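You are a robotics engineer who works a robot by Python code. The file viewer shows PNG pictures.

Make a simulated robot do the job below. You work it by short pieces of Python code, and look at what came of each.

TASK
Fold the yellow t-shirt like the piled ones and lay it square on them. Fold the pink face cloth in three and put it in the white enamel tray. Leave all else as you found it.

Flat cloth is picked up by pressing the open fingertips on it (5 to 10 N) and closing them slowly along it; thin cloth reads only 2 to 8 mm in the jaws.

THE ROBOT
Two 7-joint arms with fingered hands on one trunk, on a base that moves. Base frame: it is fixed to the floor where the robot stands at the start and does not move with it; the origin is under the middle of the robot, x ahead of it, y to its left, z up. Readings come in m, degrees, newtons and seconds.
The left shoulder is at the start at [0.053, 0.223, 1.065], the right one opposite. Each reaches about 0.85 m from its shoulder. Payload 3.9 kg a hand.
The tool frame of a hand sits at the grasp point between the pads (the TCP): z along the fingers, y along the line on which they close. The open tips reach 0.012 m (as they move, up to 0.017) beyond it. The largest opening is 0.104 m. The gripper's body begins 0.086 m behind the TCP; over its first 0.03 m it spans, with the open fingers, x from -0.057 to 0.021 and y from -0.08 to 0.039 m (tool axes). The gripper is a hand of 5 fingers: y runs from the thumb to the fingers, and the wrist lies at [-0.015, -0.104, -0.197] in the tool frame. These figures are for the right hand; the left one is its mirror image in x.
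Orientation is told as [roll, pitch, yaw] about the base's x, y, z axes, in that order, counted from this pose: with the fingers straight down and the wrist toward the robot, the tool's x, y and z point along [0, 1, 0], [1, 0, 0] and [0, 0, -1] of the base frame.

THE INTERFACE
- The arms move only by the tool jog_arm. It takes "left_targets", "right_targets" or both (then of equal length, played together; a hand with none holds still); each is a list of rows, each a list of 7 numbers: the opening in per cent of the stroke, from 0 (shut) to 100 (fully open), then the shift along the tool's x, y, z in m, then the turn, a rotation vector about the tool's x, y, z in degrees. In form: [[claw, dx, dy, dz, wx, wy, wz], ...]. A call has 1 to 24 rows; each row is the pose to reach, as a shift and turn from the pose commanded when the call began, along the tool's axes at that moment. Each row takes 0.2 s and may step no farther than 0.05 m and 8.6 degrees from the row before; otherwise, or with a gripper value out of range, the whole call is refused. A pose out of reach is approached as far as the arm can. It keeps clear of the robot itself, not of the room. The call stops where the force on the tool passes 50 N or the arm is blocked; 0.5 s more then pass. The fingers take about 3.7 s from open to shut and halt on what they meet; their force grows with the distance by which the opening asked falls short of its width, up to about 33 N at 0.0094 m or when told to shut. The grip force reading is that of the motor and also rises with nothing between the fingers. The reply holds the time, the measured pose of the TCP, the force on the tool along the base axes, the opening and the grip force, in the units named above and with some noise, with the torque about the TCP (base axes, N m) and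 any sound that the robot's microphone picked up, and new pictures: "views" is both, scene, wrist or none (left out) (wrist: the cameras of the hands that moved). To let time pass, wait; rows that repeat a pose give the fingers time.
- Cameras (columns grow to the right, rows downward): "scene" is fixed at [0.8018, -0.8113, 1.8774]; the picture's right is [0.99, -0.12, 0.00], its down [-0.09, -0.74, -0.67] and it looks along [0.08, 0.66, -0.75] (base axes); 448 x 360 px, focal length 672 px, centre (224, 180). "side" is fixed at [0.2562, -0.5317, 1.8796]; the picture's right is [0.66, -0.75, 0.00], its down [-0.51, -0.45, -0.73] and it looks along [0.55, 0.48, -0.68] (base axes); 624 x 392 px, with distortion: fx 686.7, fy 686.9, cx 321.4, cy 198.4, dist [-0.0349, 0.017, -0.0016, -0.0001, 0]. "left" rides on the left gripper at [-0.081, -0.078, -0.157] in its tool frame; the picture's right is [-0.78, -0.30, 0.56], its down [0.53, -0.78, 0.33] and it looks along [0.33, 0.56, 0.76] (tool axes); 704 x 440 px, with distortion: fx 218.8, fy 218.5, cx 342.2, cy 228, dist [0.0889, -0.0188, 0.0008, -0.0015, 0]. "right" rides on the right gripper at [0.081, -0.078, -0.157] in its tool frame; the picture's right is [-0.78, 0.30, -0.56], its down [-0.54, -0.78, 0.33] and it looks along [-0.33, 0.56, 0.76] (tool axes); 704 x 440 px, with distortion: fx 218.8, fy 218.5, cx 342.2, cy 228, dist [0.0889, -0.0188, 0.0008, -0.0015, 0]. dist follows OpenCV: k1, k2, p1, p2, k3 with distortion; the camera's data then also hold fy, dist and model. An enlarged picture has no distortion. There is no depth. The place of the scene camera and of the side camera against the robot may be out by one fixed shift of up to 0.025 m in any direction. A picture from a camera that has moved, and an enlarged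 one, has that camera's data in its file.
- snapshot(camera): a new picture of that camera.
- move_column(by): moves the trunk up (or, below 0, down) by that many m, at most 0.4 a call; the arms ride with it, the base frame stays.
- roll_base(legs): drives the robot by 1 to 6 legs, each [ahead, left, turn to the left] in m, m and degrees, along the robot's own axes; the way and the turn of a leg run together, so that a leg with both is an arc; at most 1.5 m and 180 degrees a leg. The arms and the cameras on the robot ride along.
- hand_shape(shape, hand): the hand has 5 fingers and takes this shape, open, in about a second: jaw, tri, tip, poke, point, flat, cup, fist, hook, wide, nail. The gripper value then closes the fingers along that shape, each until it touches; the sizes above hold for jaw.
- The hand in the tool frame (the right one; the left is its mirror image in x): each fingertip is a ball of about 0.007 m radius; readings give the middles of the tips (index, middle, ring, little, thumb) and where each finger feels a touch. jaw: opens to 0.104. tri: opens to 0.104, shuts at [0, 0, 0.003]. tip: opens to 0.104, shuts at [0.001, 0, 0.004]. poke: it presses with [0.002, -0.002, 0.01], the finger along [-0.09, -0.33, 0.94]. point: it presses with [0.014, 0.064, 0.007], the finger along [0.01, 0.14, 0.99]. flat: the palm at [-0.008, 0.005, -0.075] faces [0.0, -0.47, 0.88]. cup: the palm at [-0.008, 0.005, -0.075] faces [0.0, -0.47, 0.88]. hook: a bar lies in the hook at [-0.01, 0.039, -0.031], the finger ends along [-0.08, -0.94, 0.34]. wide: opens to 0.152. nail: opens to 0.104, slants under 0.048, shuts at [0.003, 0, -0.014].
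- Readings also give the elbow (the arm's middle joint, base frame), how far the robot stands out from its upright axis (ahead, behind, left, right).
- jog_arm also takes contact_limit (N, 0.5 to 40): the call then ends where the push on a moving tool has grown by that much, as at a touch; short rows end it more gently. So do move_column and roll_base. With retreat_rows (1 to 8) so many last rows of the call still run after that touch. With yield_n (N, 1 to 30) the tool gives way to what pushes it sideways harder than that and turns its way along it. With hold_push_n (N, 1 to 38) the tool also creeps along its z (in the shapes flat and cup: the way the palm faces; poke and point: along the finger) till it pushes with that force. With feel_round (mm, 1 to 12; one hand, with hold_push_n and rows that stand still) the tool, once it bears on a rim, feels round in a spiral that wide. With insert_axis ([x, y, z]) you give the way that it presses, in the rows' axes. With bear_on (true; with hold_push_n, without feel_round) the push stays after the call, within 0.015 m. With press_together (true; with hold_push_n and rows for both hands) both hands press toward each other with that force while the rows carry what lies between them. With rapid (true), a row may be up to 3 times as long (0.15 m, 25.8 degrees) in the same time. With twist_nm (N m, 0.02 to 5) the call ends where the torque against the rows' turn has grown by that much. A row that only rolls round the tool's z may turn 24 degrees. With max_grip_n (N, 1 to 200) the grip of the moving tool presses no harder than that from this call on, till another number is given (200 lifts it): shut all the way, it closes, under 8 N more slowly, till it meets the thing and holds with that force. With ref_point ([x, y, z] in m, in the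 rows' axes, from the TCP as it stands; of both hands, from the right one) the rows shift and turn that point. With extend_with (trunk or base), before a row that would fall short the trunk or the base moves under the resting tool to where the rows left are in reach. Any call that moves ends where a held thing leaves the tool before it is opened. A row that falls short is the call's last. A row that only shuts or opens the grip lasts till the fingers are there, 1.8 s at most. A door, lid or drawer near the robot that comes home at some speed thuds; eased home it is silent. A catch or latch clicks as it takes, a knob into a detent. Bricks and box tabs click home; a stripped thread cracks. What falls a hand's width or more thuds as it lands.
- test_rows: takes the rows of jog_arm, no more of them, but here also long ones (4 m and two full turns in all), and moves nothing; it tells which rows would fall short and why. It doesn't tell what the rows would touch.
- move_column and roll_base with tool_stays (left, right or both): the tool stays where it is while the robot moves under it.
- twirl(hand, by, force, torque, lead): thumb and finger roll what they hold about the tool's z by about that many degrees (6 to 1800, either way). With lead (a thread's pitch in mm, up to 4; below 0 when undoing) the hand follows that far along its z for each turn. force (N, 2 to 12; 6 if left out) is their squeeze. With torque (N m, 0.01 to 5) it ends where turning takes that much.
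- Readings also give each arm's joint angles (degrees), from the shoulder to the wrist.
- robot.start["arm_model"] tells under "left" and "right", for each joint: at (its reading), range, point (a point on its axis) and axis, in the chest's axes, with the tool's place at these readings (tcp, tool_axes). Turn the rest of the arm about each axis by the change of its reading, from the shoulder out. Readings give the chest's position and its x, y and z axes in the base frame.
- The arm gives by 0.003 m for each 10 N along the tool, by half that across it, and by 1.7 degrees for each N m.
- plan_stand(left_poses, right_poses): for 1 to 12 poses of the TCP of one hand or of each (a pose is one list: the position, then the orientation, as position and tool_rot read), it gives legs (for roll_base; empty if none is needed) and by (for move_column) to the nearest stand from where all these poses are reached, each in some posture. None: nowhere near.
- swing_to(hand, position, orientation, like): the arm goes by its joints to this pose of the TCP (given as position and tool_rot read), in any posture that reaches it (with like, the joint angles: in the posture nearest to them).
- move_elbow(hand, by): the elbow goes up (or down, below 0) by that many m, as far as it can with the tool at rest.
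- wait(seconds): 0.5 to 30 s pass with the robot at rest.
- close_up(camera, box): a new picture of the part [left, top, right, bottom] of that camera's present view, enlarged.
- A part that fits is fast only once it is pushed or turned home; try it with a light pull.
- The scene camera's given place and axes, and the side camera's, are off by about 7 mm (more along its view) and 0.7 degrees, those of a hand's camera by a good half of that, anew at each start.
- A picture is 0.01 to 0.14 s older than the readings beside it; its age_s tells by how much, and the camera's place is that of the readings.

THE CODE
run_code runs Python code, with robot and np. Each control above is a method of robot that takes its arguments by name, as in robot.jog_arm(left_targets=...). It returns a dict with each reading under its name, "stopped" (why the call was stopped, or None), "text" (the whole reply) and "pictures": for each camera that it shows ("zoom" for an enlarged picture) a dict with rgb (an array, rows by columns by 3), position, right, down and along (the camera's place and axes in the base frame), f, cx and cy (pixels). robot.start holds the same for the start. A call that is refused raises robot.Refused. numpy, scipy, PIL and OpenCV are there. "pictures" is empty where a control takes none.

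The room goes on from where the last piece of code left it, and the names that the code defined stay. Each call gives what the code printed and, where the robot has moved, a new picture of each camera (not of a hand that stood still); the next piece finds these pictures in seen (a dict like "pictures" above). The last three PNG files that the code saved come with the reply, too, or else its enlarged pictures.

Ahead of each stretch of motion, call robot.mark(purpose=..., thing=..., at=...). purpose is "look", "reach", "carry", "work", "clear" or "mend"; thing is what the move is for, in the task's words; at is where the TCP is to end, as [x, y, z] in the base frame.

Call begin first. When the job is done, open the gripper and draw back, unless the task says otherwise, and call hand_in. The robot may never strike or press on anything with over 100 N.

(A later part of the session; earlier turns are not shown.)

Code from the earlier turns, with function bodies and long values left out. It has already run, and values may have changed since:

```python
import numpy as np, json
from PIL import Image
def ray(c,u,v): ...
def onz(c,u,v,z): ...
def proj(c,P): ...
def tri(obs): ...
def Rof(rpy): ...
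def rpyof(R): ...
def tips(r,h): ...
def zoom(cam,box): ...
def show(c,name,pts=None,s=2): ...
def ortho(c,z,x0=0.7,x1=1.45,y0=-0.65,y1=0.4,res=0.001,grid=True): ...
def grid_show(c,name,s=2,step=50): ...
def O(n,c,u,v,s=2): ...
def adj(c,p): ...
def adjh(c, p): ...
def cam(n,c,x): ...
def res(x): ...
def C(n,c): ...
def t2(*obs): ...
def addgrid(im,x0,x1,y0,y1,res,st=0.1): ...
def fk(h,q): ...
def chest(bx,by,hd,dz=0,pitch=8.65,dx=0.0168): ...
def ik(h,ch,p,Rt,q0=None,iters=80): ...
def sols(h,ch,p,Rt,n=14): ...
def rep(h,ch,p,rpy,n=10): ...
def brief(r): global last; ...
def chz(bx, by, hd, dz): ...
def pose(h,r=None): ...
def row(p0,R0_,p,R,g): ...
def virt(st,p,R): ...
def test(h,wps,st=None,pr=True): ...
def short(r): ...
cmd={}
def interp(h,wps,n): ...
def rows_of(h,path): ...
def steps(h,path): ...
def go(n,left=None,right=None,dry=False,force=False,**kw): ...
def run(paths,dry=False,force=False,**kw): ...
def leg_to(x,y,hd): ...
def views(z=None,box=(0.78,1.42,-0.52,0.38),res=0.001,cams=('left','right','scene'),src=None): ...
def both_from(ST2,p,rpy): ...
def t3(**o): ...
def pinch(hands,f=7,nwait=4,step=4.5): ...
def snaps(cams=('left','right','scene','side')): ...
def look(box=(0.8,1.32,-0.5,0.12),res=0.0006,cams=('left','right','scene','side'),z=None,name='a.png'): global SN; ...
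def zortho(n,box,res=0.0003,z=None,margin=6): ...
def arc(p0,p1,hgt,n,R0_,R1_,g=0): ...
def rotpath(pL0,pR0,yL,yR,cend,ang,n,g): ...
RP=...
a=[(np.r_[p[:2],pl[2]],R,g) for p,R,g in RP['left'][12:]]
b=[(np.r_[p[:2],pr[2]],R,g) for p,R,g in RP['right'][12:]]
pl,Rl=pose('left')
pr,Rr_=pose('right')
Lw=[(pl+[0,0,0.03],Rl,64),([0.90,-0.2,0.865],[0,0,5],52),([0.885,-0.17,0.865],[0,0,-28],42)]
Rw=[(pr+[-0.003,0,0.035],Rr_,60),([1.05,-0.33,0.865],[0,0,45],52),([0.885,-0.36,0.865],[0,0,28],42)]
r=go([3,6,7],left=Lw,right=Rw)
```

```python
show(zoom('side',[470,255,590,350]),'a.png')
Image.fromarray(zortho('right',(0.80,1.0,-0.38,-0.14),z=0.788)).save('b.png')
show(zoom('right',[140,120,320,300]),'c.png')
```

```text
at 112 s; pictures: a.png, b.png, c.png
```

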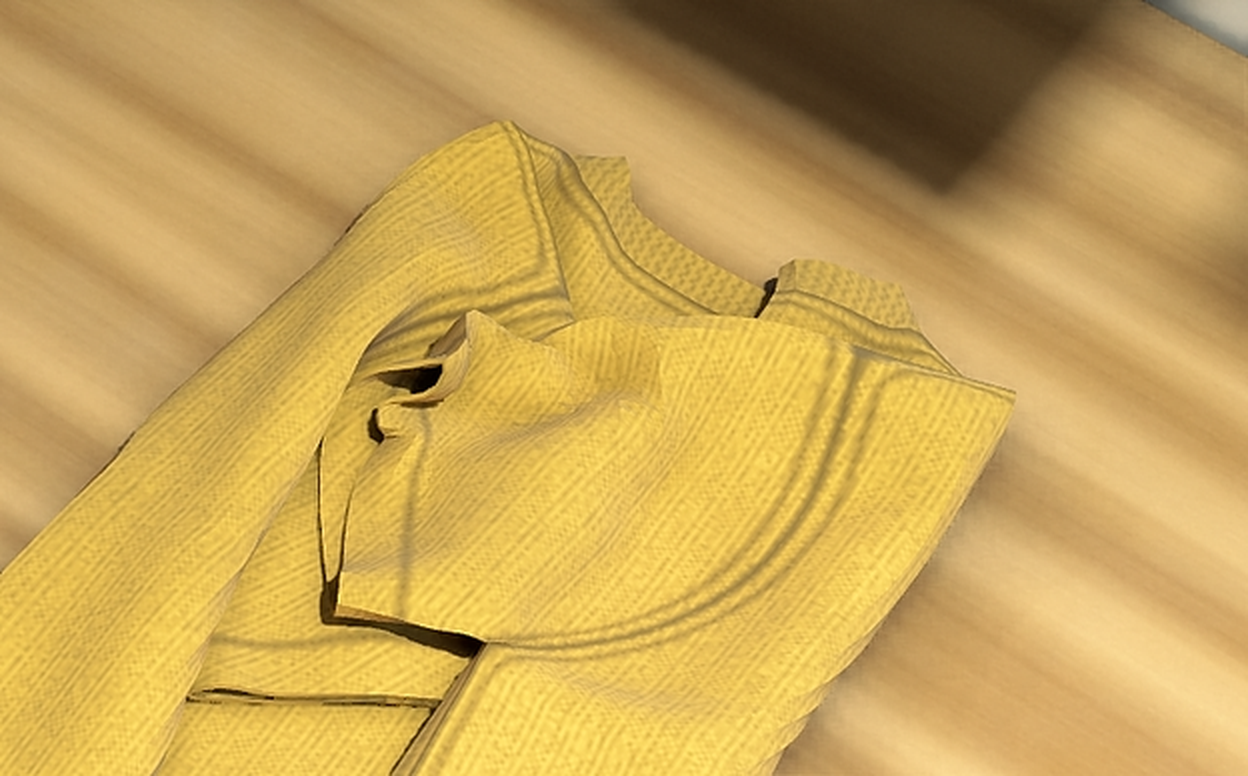

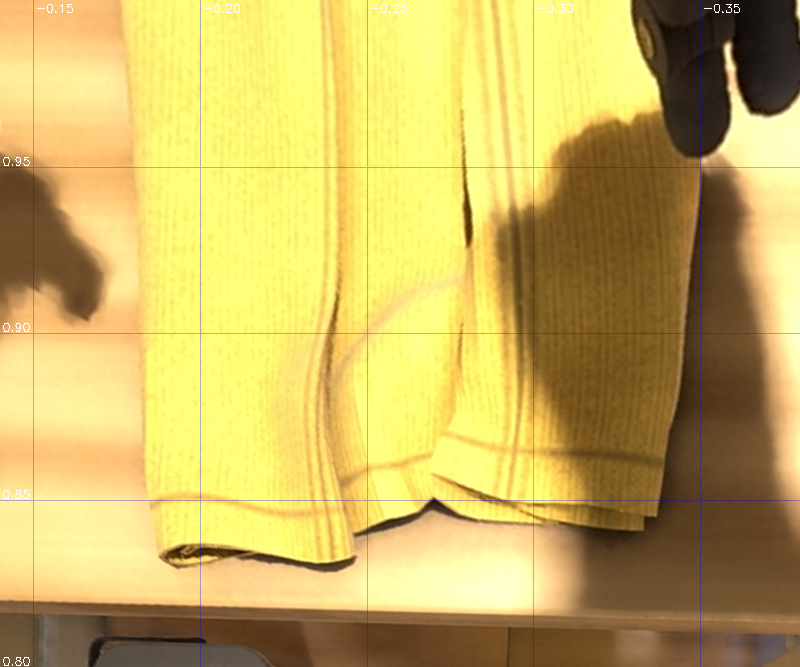

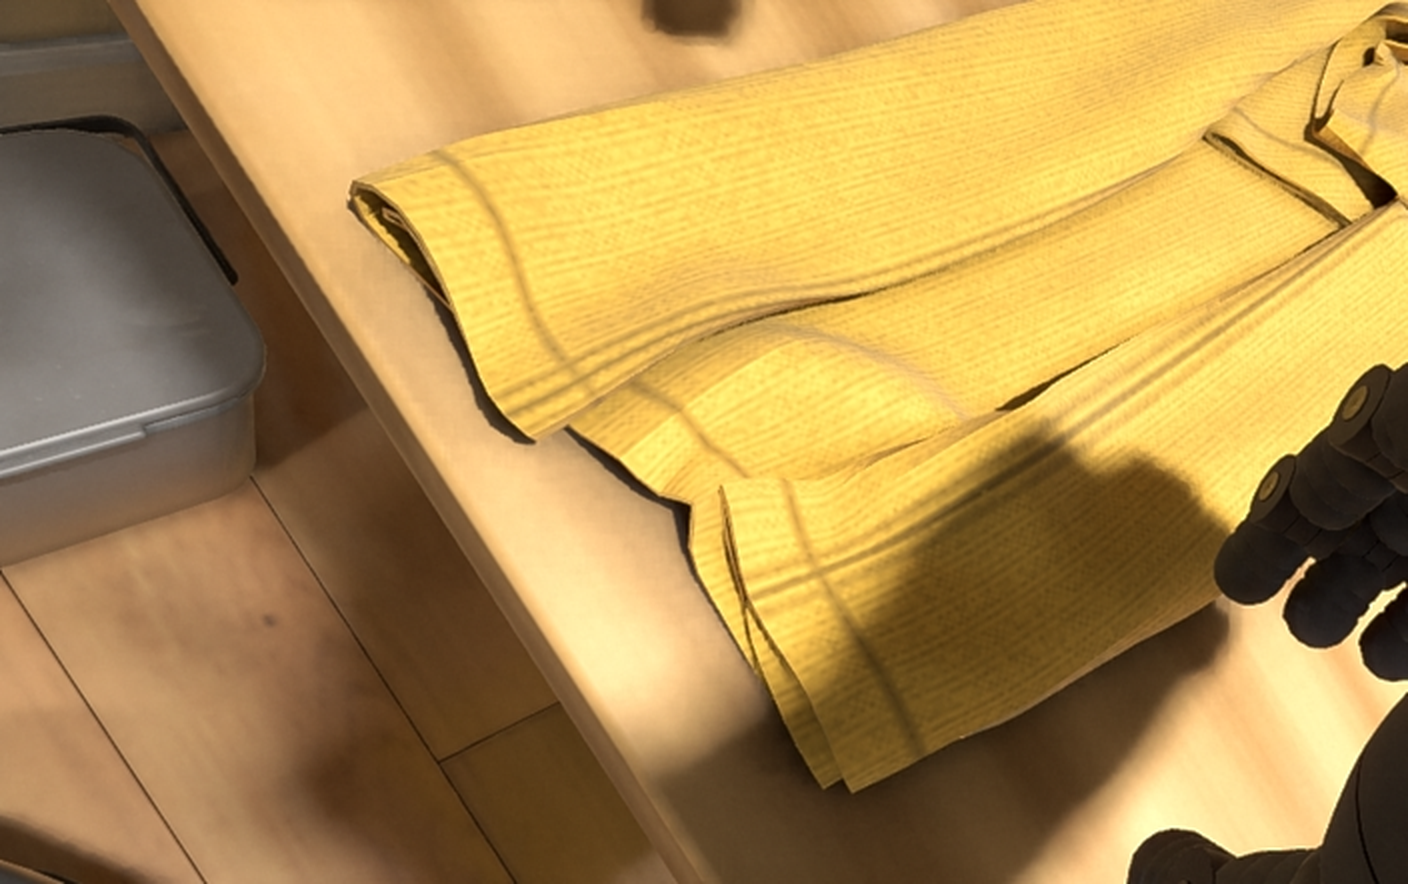

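```python
robot.mark(purpose='reach',thing='yellow t-shirt',at=[0.868,-0.323,0.794])
r=go([4,3],left=[([0.86,-0.198,0.822],[0,0,-32],42),([0.858,-0.202,0.800],[0,0,-32],42)],right=[([0.869,-0.327,0.822],[0,0,32],42),([0.868,-0.323,0.800],[0,0,32],42)])
if r:
    robot.mark(purpose='work',thing='yellow t-shirt',at=[0.868,-0.323,0.792])
    r=pinch(['left','right'],f=7)
    show(zoom('left',[260,190,460,350]),'a.png',s=1.5);show(zoom('right',[240,190,440,350]),'b.png',s=1.5)
```

```text
t 115.0 stopped: None
  left [0.8573, -0.2008, 0.8] [0.1, 0.2, -32.3] F [-0.7, 0.3, 0.7] w 0.0445 g 0.1 q [115.9, 48.0, -99.1, 139.8, 61.0, -64.9, 64.6] el [0.743, 0.166, 1.03]
  right [0.8677, -0.3225, 0.7999] [0.3, -0.1, 31.9] F [0.0, 0.3, 0.0] w 0.0433 g 0.1 q [106.0, 37.7, -88.8, 137.4, 56.6, -79.1, 74.5] el [0.834, -0.691, 0.994]
  base [0.4569, -0.3044, 3.2] chest [0.503, -0.3012, 0.9975] pitch 14.9 out [0.48, 0.44, 0.52, 0.47] trunk [-0.121, 0.27]
   left joints allow a turn about the tool's z of [230.0, -100.0]
   right joints allow a turn about the tool's z of [100.0, -240.0]
   stops so far 1
t 119.9 stopped: None
  left [0.8573, -0.2022, 0.7946] [0.0, -0.2, -32.3] F [-1.3, -1.5, 8.1] w 0.0057 g 33.0 q [114.7, 47.9, -99.5, 139.7, 59.2, -64.6, 65.1] el [0.744, 0.166, 1.025]
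  right [0.8681, -0.3215, 0.7943] [0.2, -0.5, 32.0] F [0.1, 2.8, 7.0] w 0.0097 g 33.3 q [105.0, 37.7, -89.4, 137.4, 54.7, -78.7, 74.6] el [0.834, -0.691, 0.989]
  base [0.4568, -0.3044, 3.2] chest [0.5017, -0.3012, 0.9977] pitch 14.8 out [0.47, 0.44, 0.52, 0.47] trunk [-0.121, 0.27]
   left_mean force [0.35, -0.1, 6.16]
   right_mean force [0.92, 1.3, 5.99]
   left joints allow a turn about the tool's z of [230.0, -100.0]
   right joints allow a turn about the tool's z of [100.0, -240.0]
   stops so far 1
left [[-0.0076, 0.0101, 0.0047], [0.0131, 0.0122, 0.0044], [0.0268, 0.006, 0.0007], [0.0427, 0.008, -0.0122], [0.0055, 0.0048, -0.0047]]
right [[0.0023, 0.0117, 0.003], [-0.0105, 0.014, 0.0032], [-0.0274, 0.009, -0.0002], [-0.0423, 0.0099, -0.0123], [-0.0026, -0.0017, -0.0007]]
at 121 s; pictures: scene, right, left, side, a.png, b.png
```

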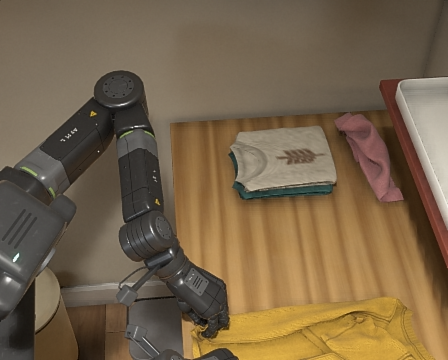

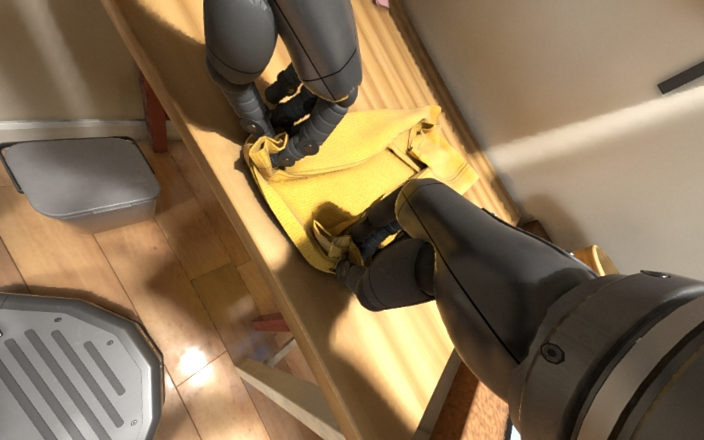

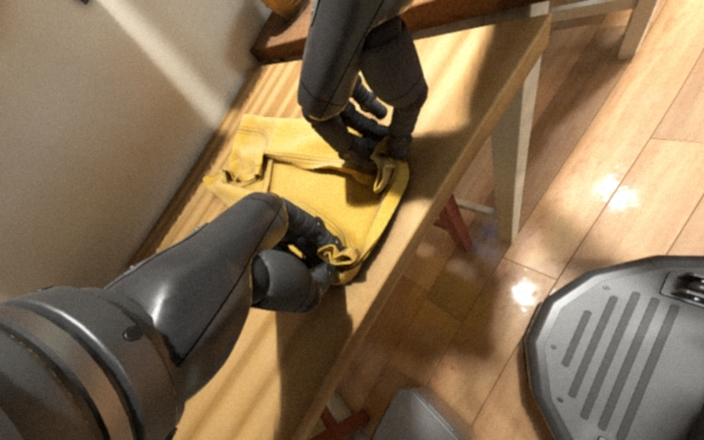

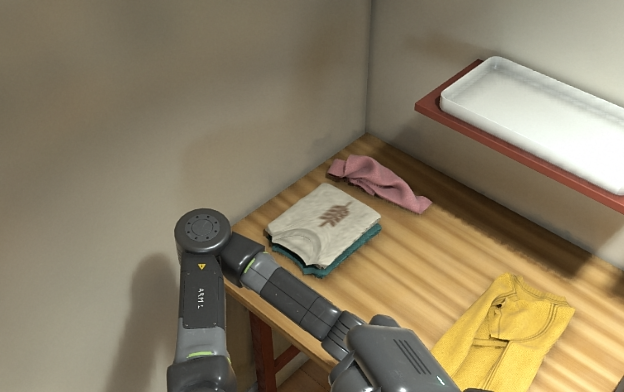

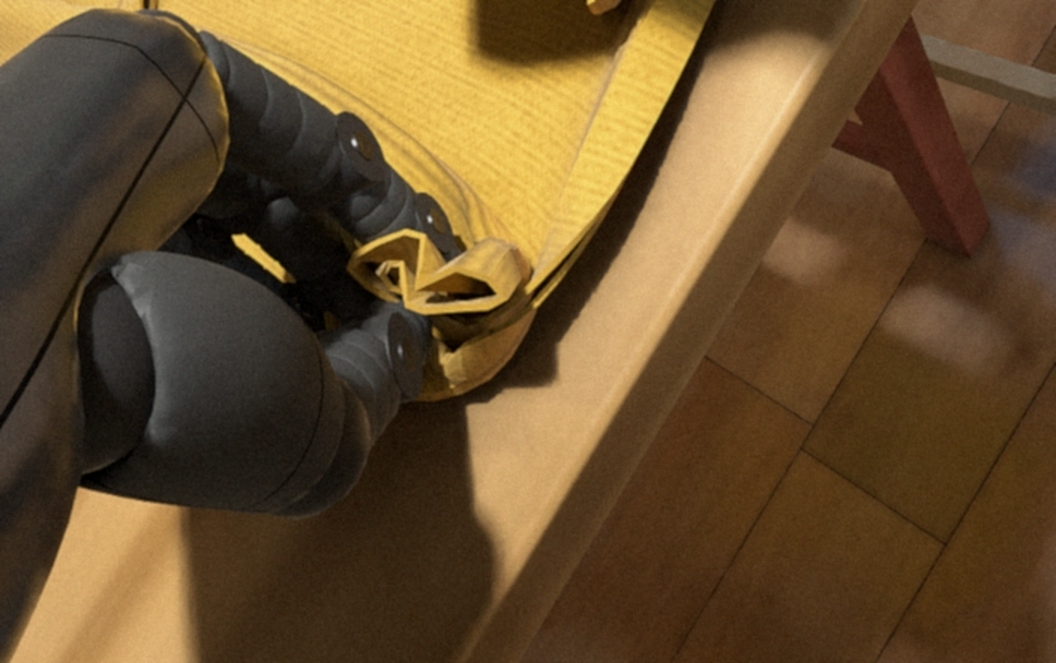

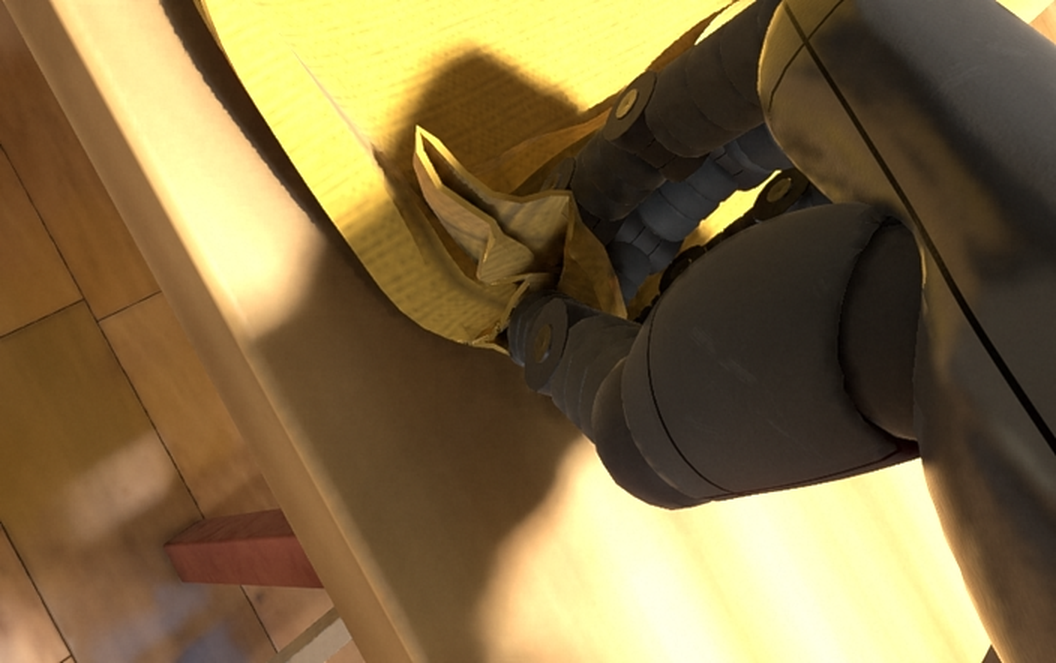

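```python
robot.mark(purpose='work',thing='yellow t-shirt',at=[1.02,-0.325,0.96])
Lw=[([0.863,-0.201,0.825],[0,0,-32],0),([0.925,-0.199,0.895],[0,0,-32],0),([1.02,-0.199,0.965],[0,0,-32],0)]
Rw=[([0.872,-0.322,0.825],[0,0,32],0),([0.932,-0.325,0.895],[0,0,32],0),([1.025,-0.325,0.965],[0,0,32],0)]
r=go([3,5,6],left=Lw,right=Rw)
if r:
    SN=snaps();show(SN['left'],'a.png',s=1.5);show(SN['right'],'b.png',s=1.5);show(zoom('side',[420,230,600,392]),'c.png')
```

```text
t 124.1 stopped: None
  left [1.0213, -0.1976, 0.9614] [0.0, 0.1, -31.9] F [-0.3, 0.1, -0.4] w 0.0027 g 33.3 q [127.2, 36.1, -88.8, 96.8, 92.4, -69.1, 29.2] el [0.772, 0.114, 1.093]
  right [1.0255, -0.3249, 0.961] [-0.1, 0.4, 31.9] F [0.0, 0.7, -0.4] w 0.005 g 33.1 q [119.1, 31.5, -77.2, 97.5, 81.7, -79.7, 39.5] el [0.841, -0.66, 1.063]
  base [0.4569, -0.3044, 3.2] chest [0.5045, -0.3012, 0.9965] pitch 15.1 out [0.62, 0.44, 0.47, 0.45] trunk [-0.121, 0.27]
   left joints allow a turn about the tool's z of [100.0, -140.0]
   right joints allow a turn about the tool's z of [130.0, -110.0]
   stops so far 1
at 124 s; pictures: scene, right, left, side, a.png, b.png, c.png
```

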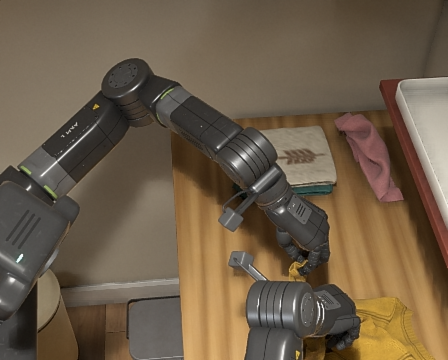

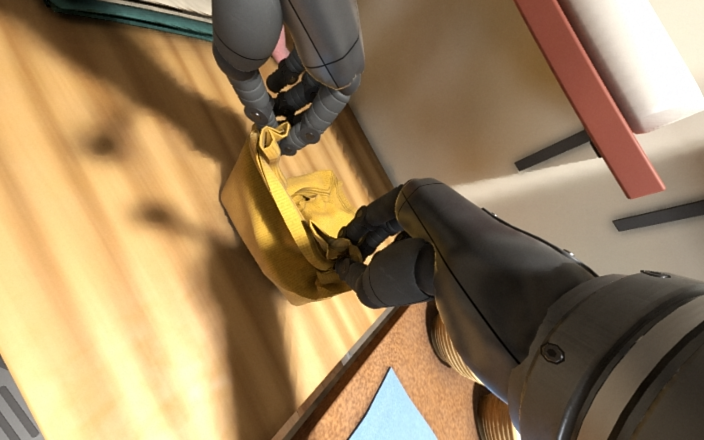

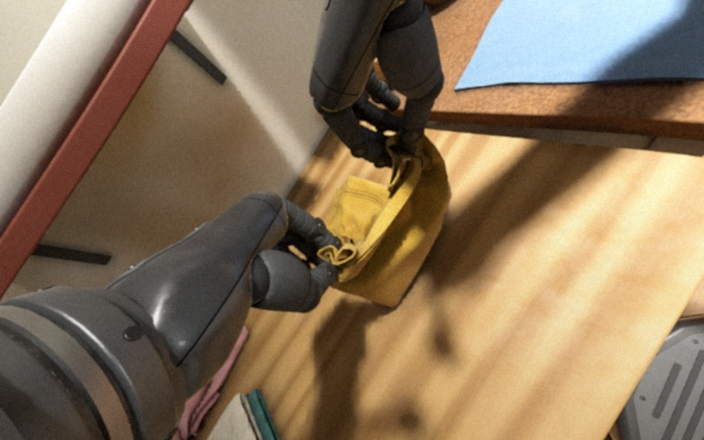

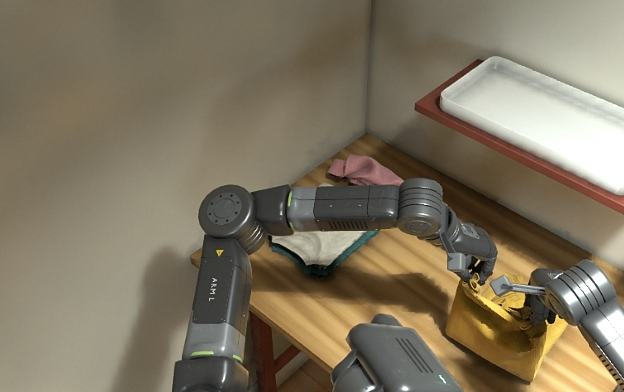

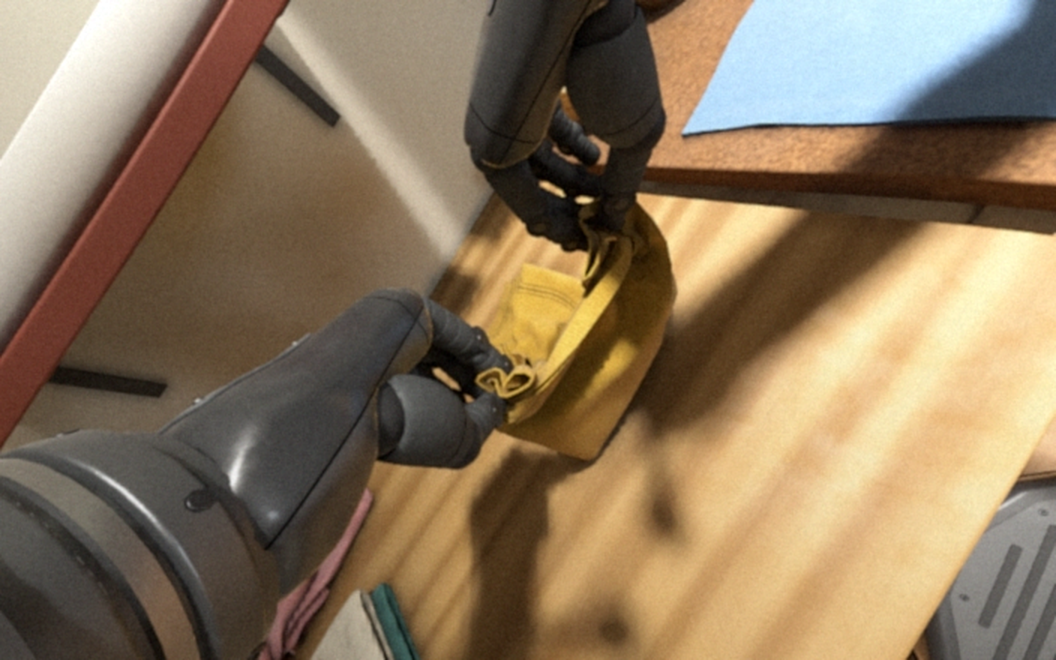

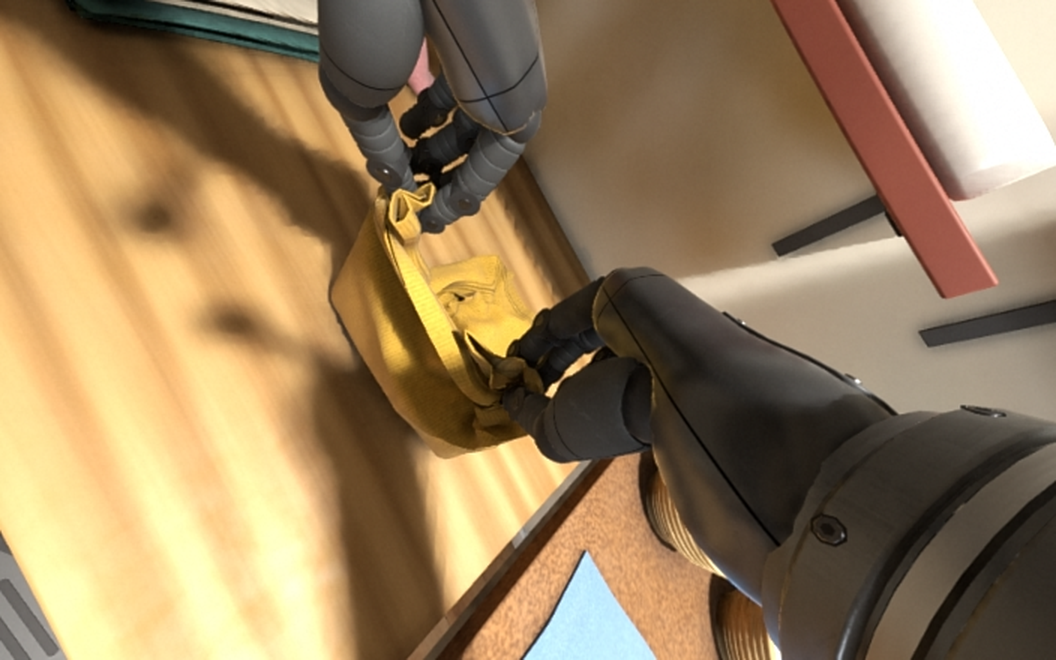

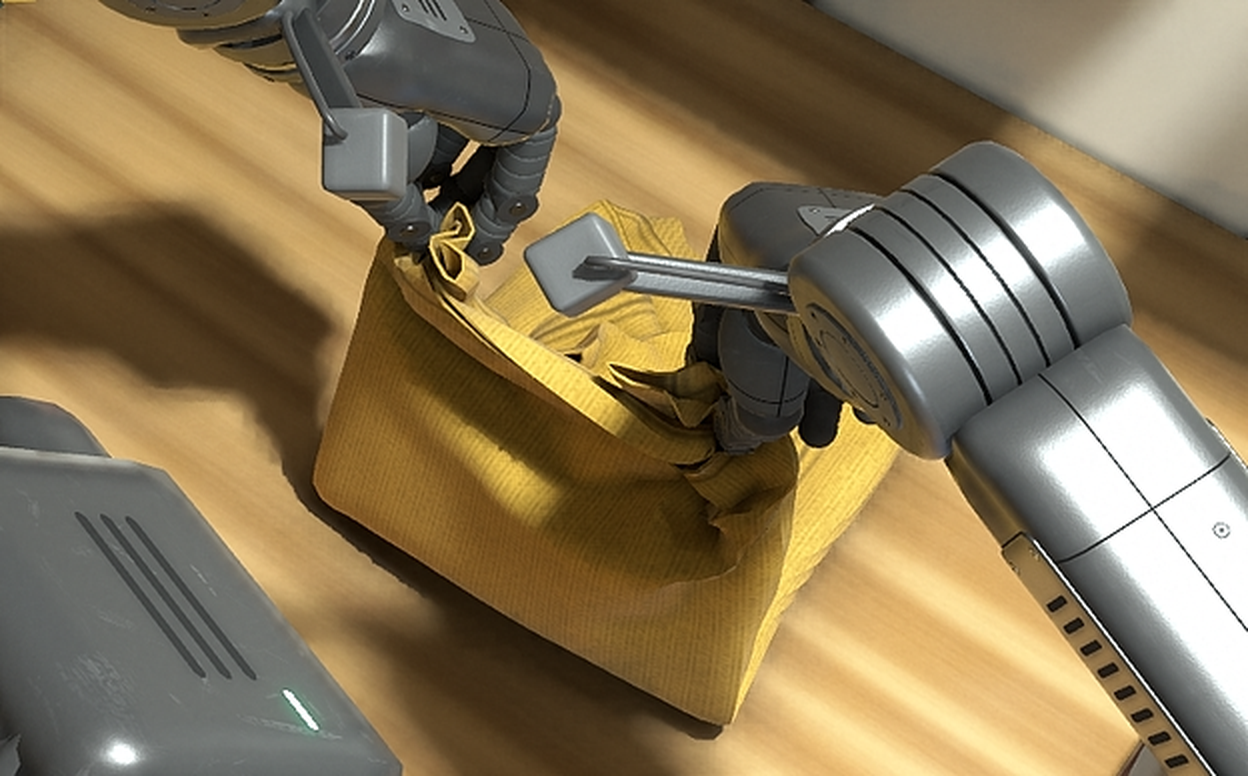

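```python
zs=zoom('side',[420,230,600,392]);cs=C('side',zs)
print('fold corners',onz(cs,315/2,490/2,0.79),onz(cs,730/2,722/2,0.785),'shoulder L',onz(cs,605/2,202/2,0.797))
robot.mark(purpose='work',thing='yellow t-shirt',at=[1.22,-0.327,0.818])
Lw=[([1.12,-0.197,0.91],[0,3,-32],0),([1.218,-0.196,0.82],[0,6,-32],0)]
Rw=[([1.125,-0.327,0.91],[0,3,32],0),([1.222,-0.328,0.82],[0,6,32],0)]
r=go([7,9],left=Lw,right=Rw)
if r:
    look(box=(0.98,1.32,-0.42,-0.1),res=0.0005,z=0.80);show(zoom('side',[440,240,600,392]),'c.png')
```

```text
fold corners [ 1.02391831 -0.17580153  0.79      ] [ 1.04154451 -0.35490483  0.785     ] shoulder L [ 1.23083839 -0.18793667  0.797     ]
t 128.9 stopped: None
  left [1.2196, -0.1968, 0.8188] [0.0, 6.0, -32.1] F [0.0, -0.6, 0.3] w 0.0027 g 33.1 q [108.2, -2.4, -85.1, 13.8, 96.9, -64.9, -21.2] el [0.854, -0.092, 1.008]
  right [1.2222, -0.3282, 0.82] [-0.2, 6.2, 32.0] F [-0.1, 0.9, -0.3] w 0.0048 g 33.4 q [106.0, 4.2, -78.1, 29.4, 82.0, -65.9, -4.4] el [0.88, -0.508, 0.998]
  base [0.4569, -0.3044, 3.2] chest [0.5056, -0.3016, 0.9969] pitch 15.1 out [0.83, 0.44, 0.28, 0.3] trunk [-0.121, 0.27]
   left joints allow a turn about the tool's z of [0.0, -60.0]
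   right joints allow a turn about the tool's z of [50.0, -10.0]
   stops so far 1
at 129 s; pictures: scene, right, left, side, a.png, c.png
```

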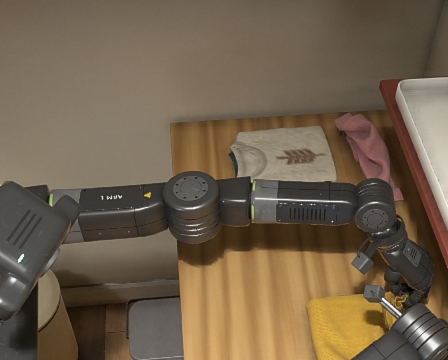

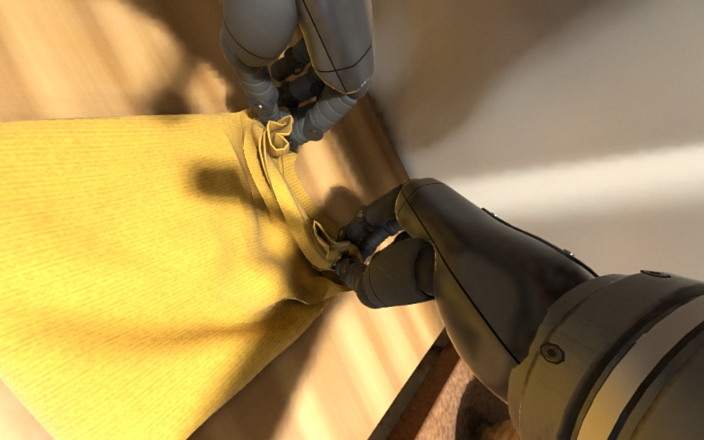

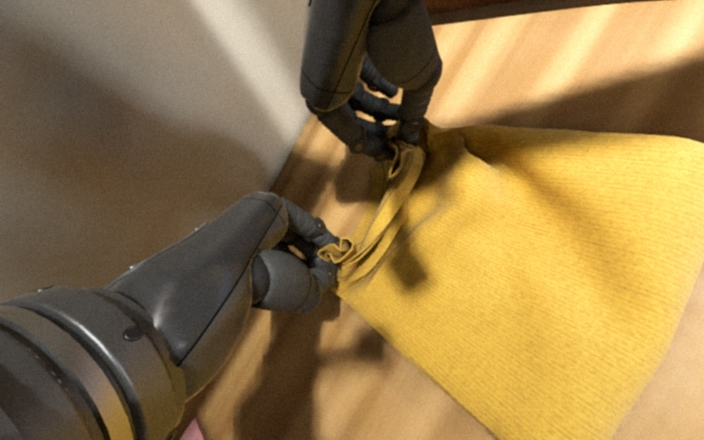

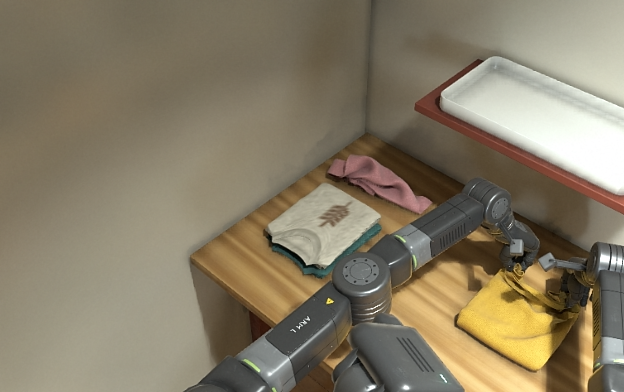

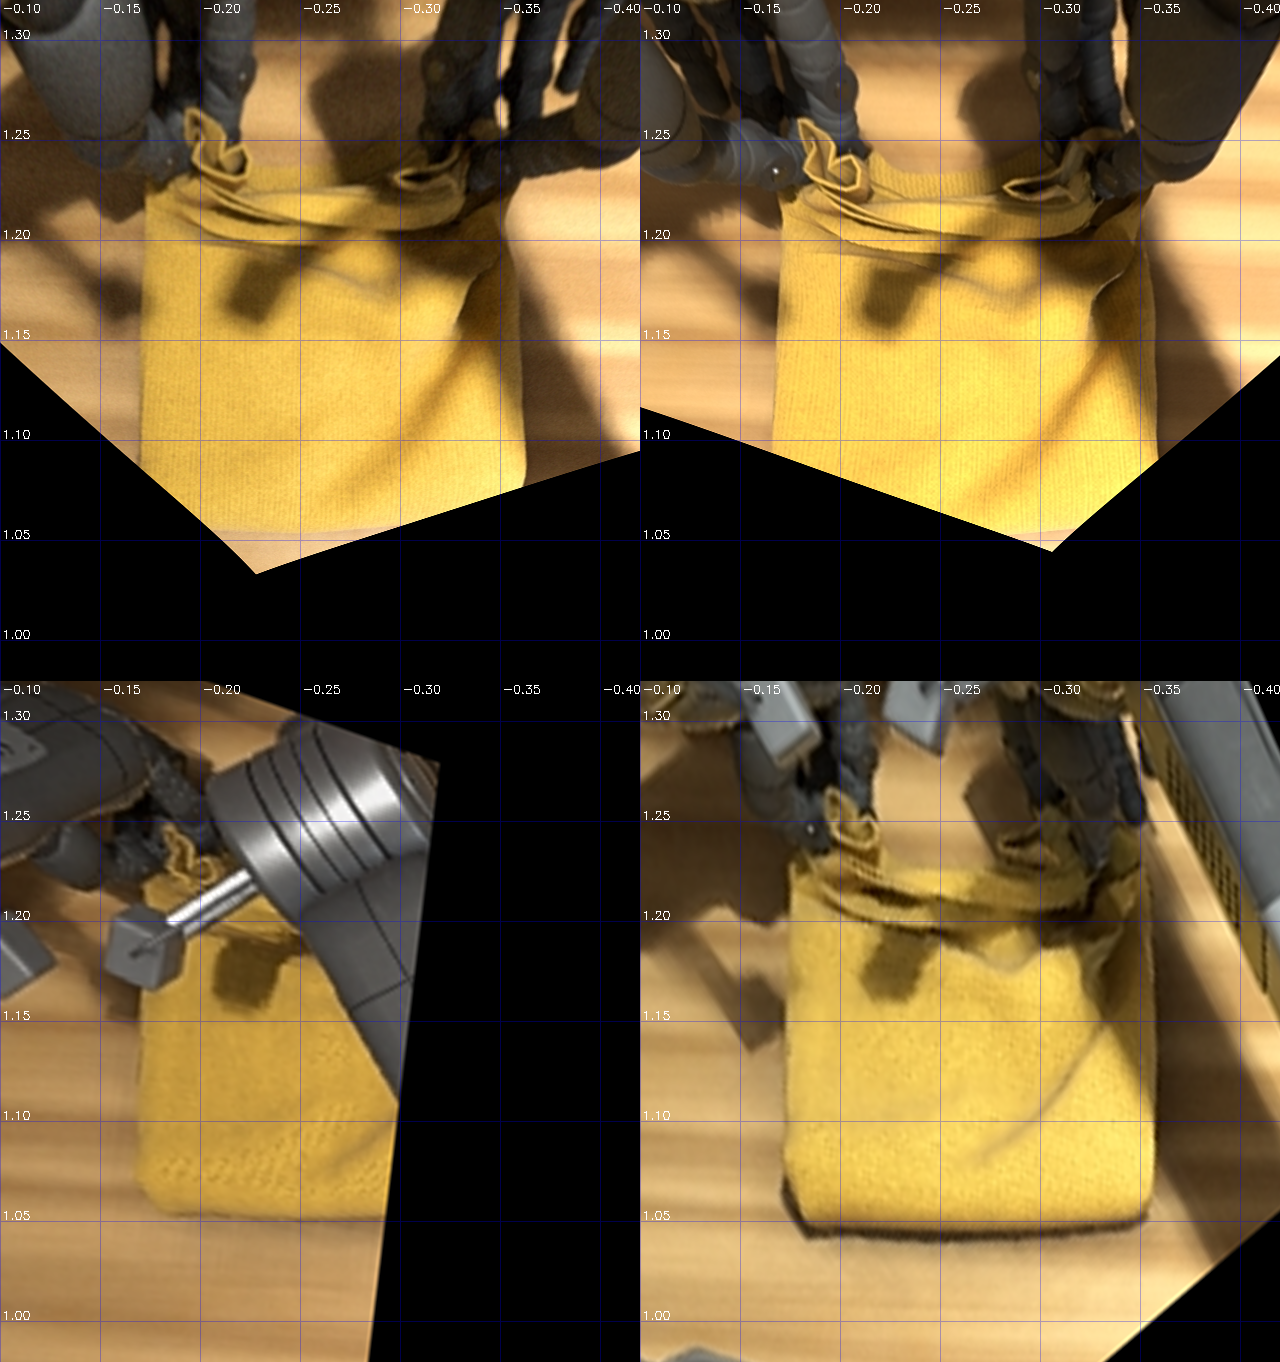

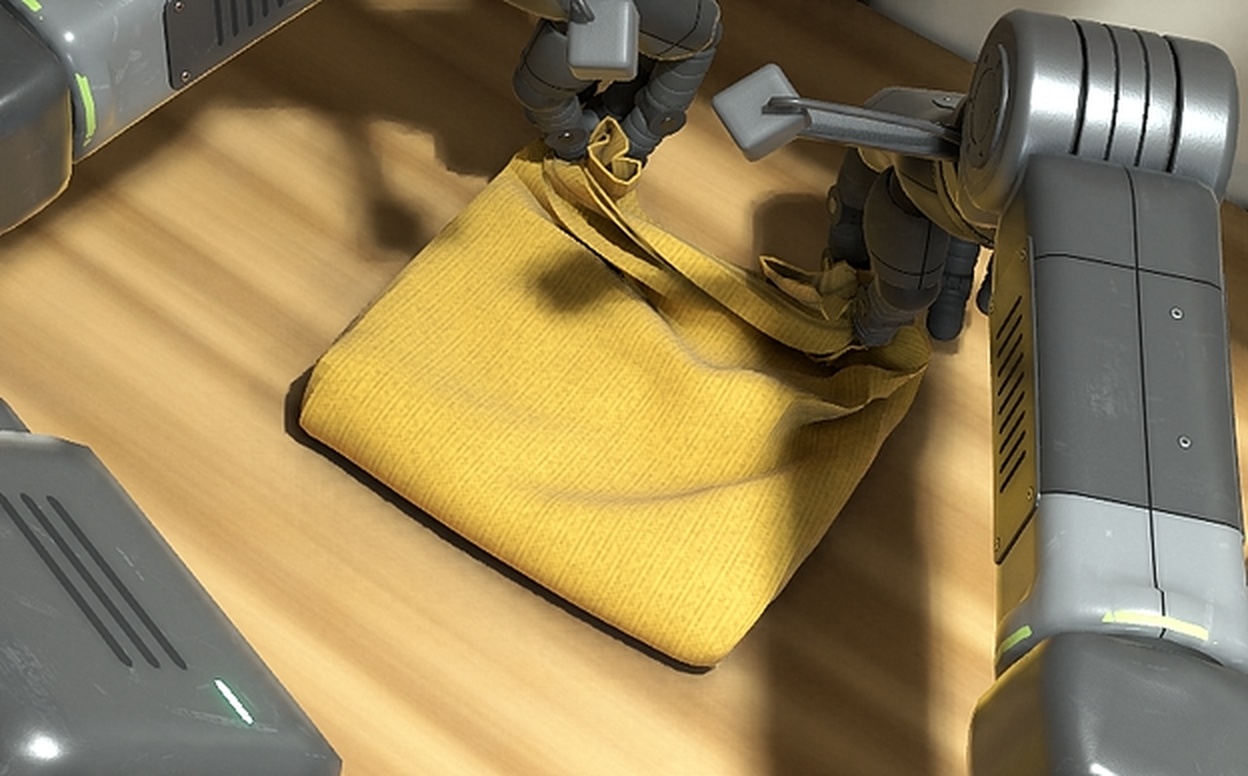

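```python
robot.mark(purpose='mend',thing='yellow t-shirt',at=[1.217,-0.336,0.80])
pl,Rl=pose('left');pr,Rr_=pose('right')
a=[(pl+[-0.003,0,-0.006*min(k+1,2)],Rl,0) for k in range(6)]+[(pl+[-0.003,0.002*k,-0.012],Rl,0) for k in range(1,5)]
b=[(pr+[-0.003,0,-0.006*min(k+1,2)],Rr_,0) for k in range(6)]+[(pr+[-0.003,-0.002*k,-0.012],Rr_,0) for k in range(1,5)]
r=run({'left':a,'right':b},hold_push_n=3)
if r:
    robot.mark(purpose='clear',thing='yellow t-shirt',at=[1.12,-0.345,0.87])
    pl,Rl=pose('left');pr,Rr_=pose('right')
    Lw=[(pl+[0,0,0.012],Rl,0),(pl+[0.004,0,0.02],Rl,26),([1.20,-0.185,0.86],[0,0,-32],35),([1.07,-0.17,0.875],[0,0,-28],50)]
    Rw=[(pr+[0,0,0.012],Rr_,0),(pr+[0.004,0,0.02],Rr_,26),([1.205,-0.338,0.86],[0,0,32],35),([1.07,-0.355,0.875],[0,0,28],50)]
    r=go([2,5,3,6],left=Lw,right=Rw)
    if r:
        look(box=(0.98,1.32,-0.42,-0.1),res=0.0005,z=0.80);show(zoom('side',[440,240,600,392]),'c.png')
```

```text
t 131.5 stopped: None
  left [1.2149, -0.1894, 0.8013] [0.0, 6.0, -32.2] F [0.2, -3.0, 2.1] w 0.0025 g 33.3 q [106.2, 3.3, -85.8, 24.5, 94.9, -62.8, -16.1] el [0.8539, -0.059, 0.997]
  right [1.2178, -0.3355, 0.8021] [-0.1, 6.1, 32.0] F [0.1, 3.2, 0.9] w 0.0048 g 33.4 q [103.8, 7.5, -78.2, 35.0, 80.7, -64.8, -2.0] el [0.881, -0.526, 0.986]
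  base [0.4569, -0.3044, 3.2] chest [0.5054, -0.3015, 0.9969] pitch 15.1 out [0.82, 0.44, 0.29, 0.32] trunk [-0.121, 0.27]
   left joints allow a turn about the tool's z of [0.0, -60.0]
   right joints allow a turn about the tool's z of [60.0, -10.0]
   stops so far 1
t 135.2 stopped: None
  left [1.0682, -0.1695, 0.8754] [0.1, 0.3, -27.6] F [0.0, 0.5, -0.3] w 0.0504 g 0.2 q [115.7, 37.0, -90.3, 93.0, 82.1, -62.9, 28.7] el [0.784, 0.12, 1.041]
  right [1.0694, -0.3561, 0.8743] [0.3, -0.1, 28.1] F [0.1, 0.1, -0.3] w 0.0508 g 0.1 q [107.2, 35.3, -78.3, 96.6, 71.3, -72.8, 38.1] el [0.84, -0.679, 1.005]
  base [0.4569, -0.3044, 3.2] chest [0.5035, -0.3015, 0.9985] pitch 14.9 out [0.69, 0.44, 0.47, 0.47] trunk [-0.121, 0.27]
   left joints allow a turn about the tool's z of [100.0, -150.0]
   right joints allow a turn about the tool's z of [140.0, -110.0]
   stops so far 1
at 135 s; pictures: scene, right, left, side, a.png, c.png
```

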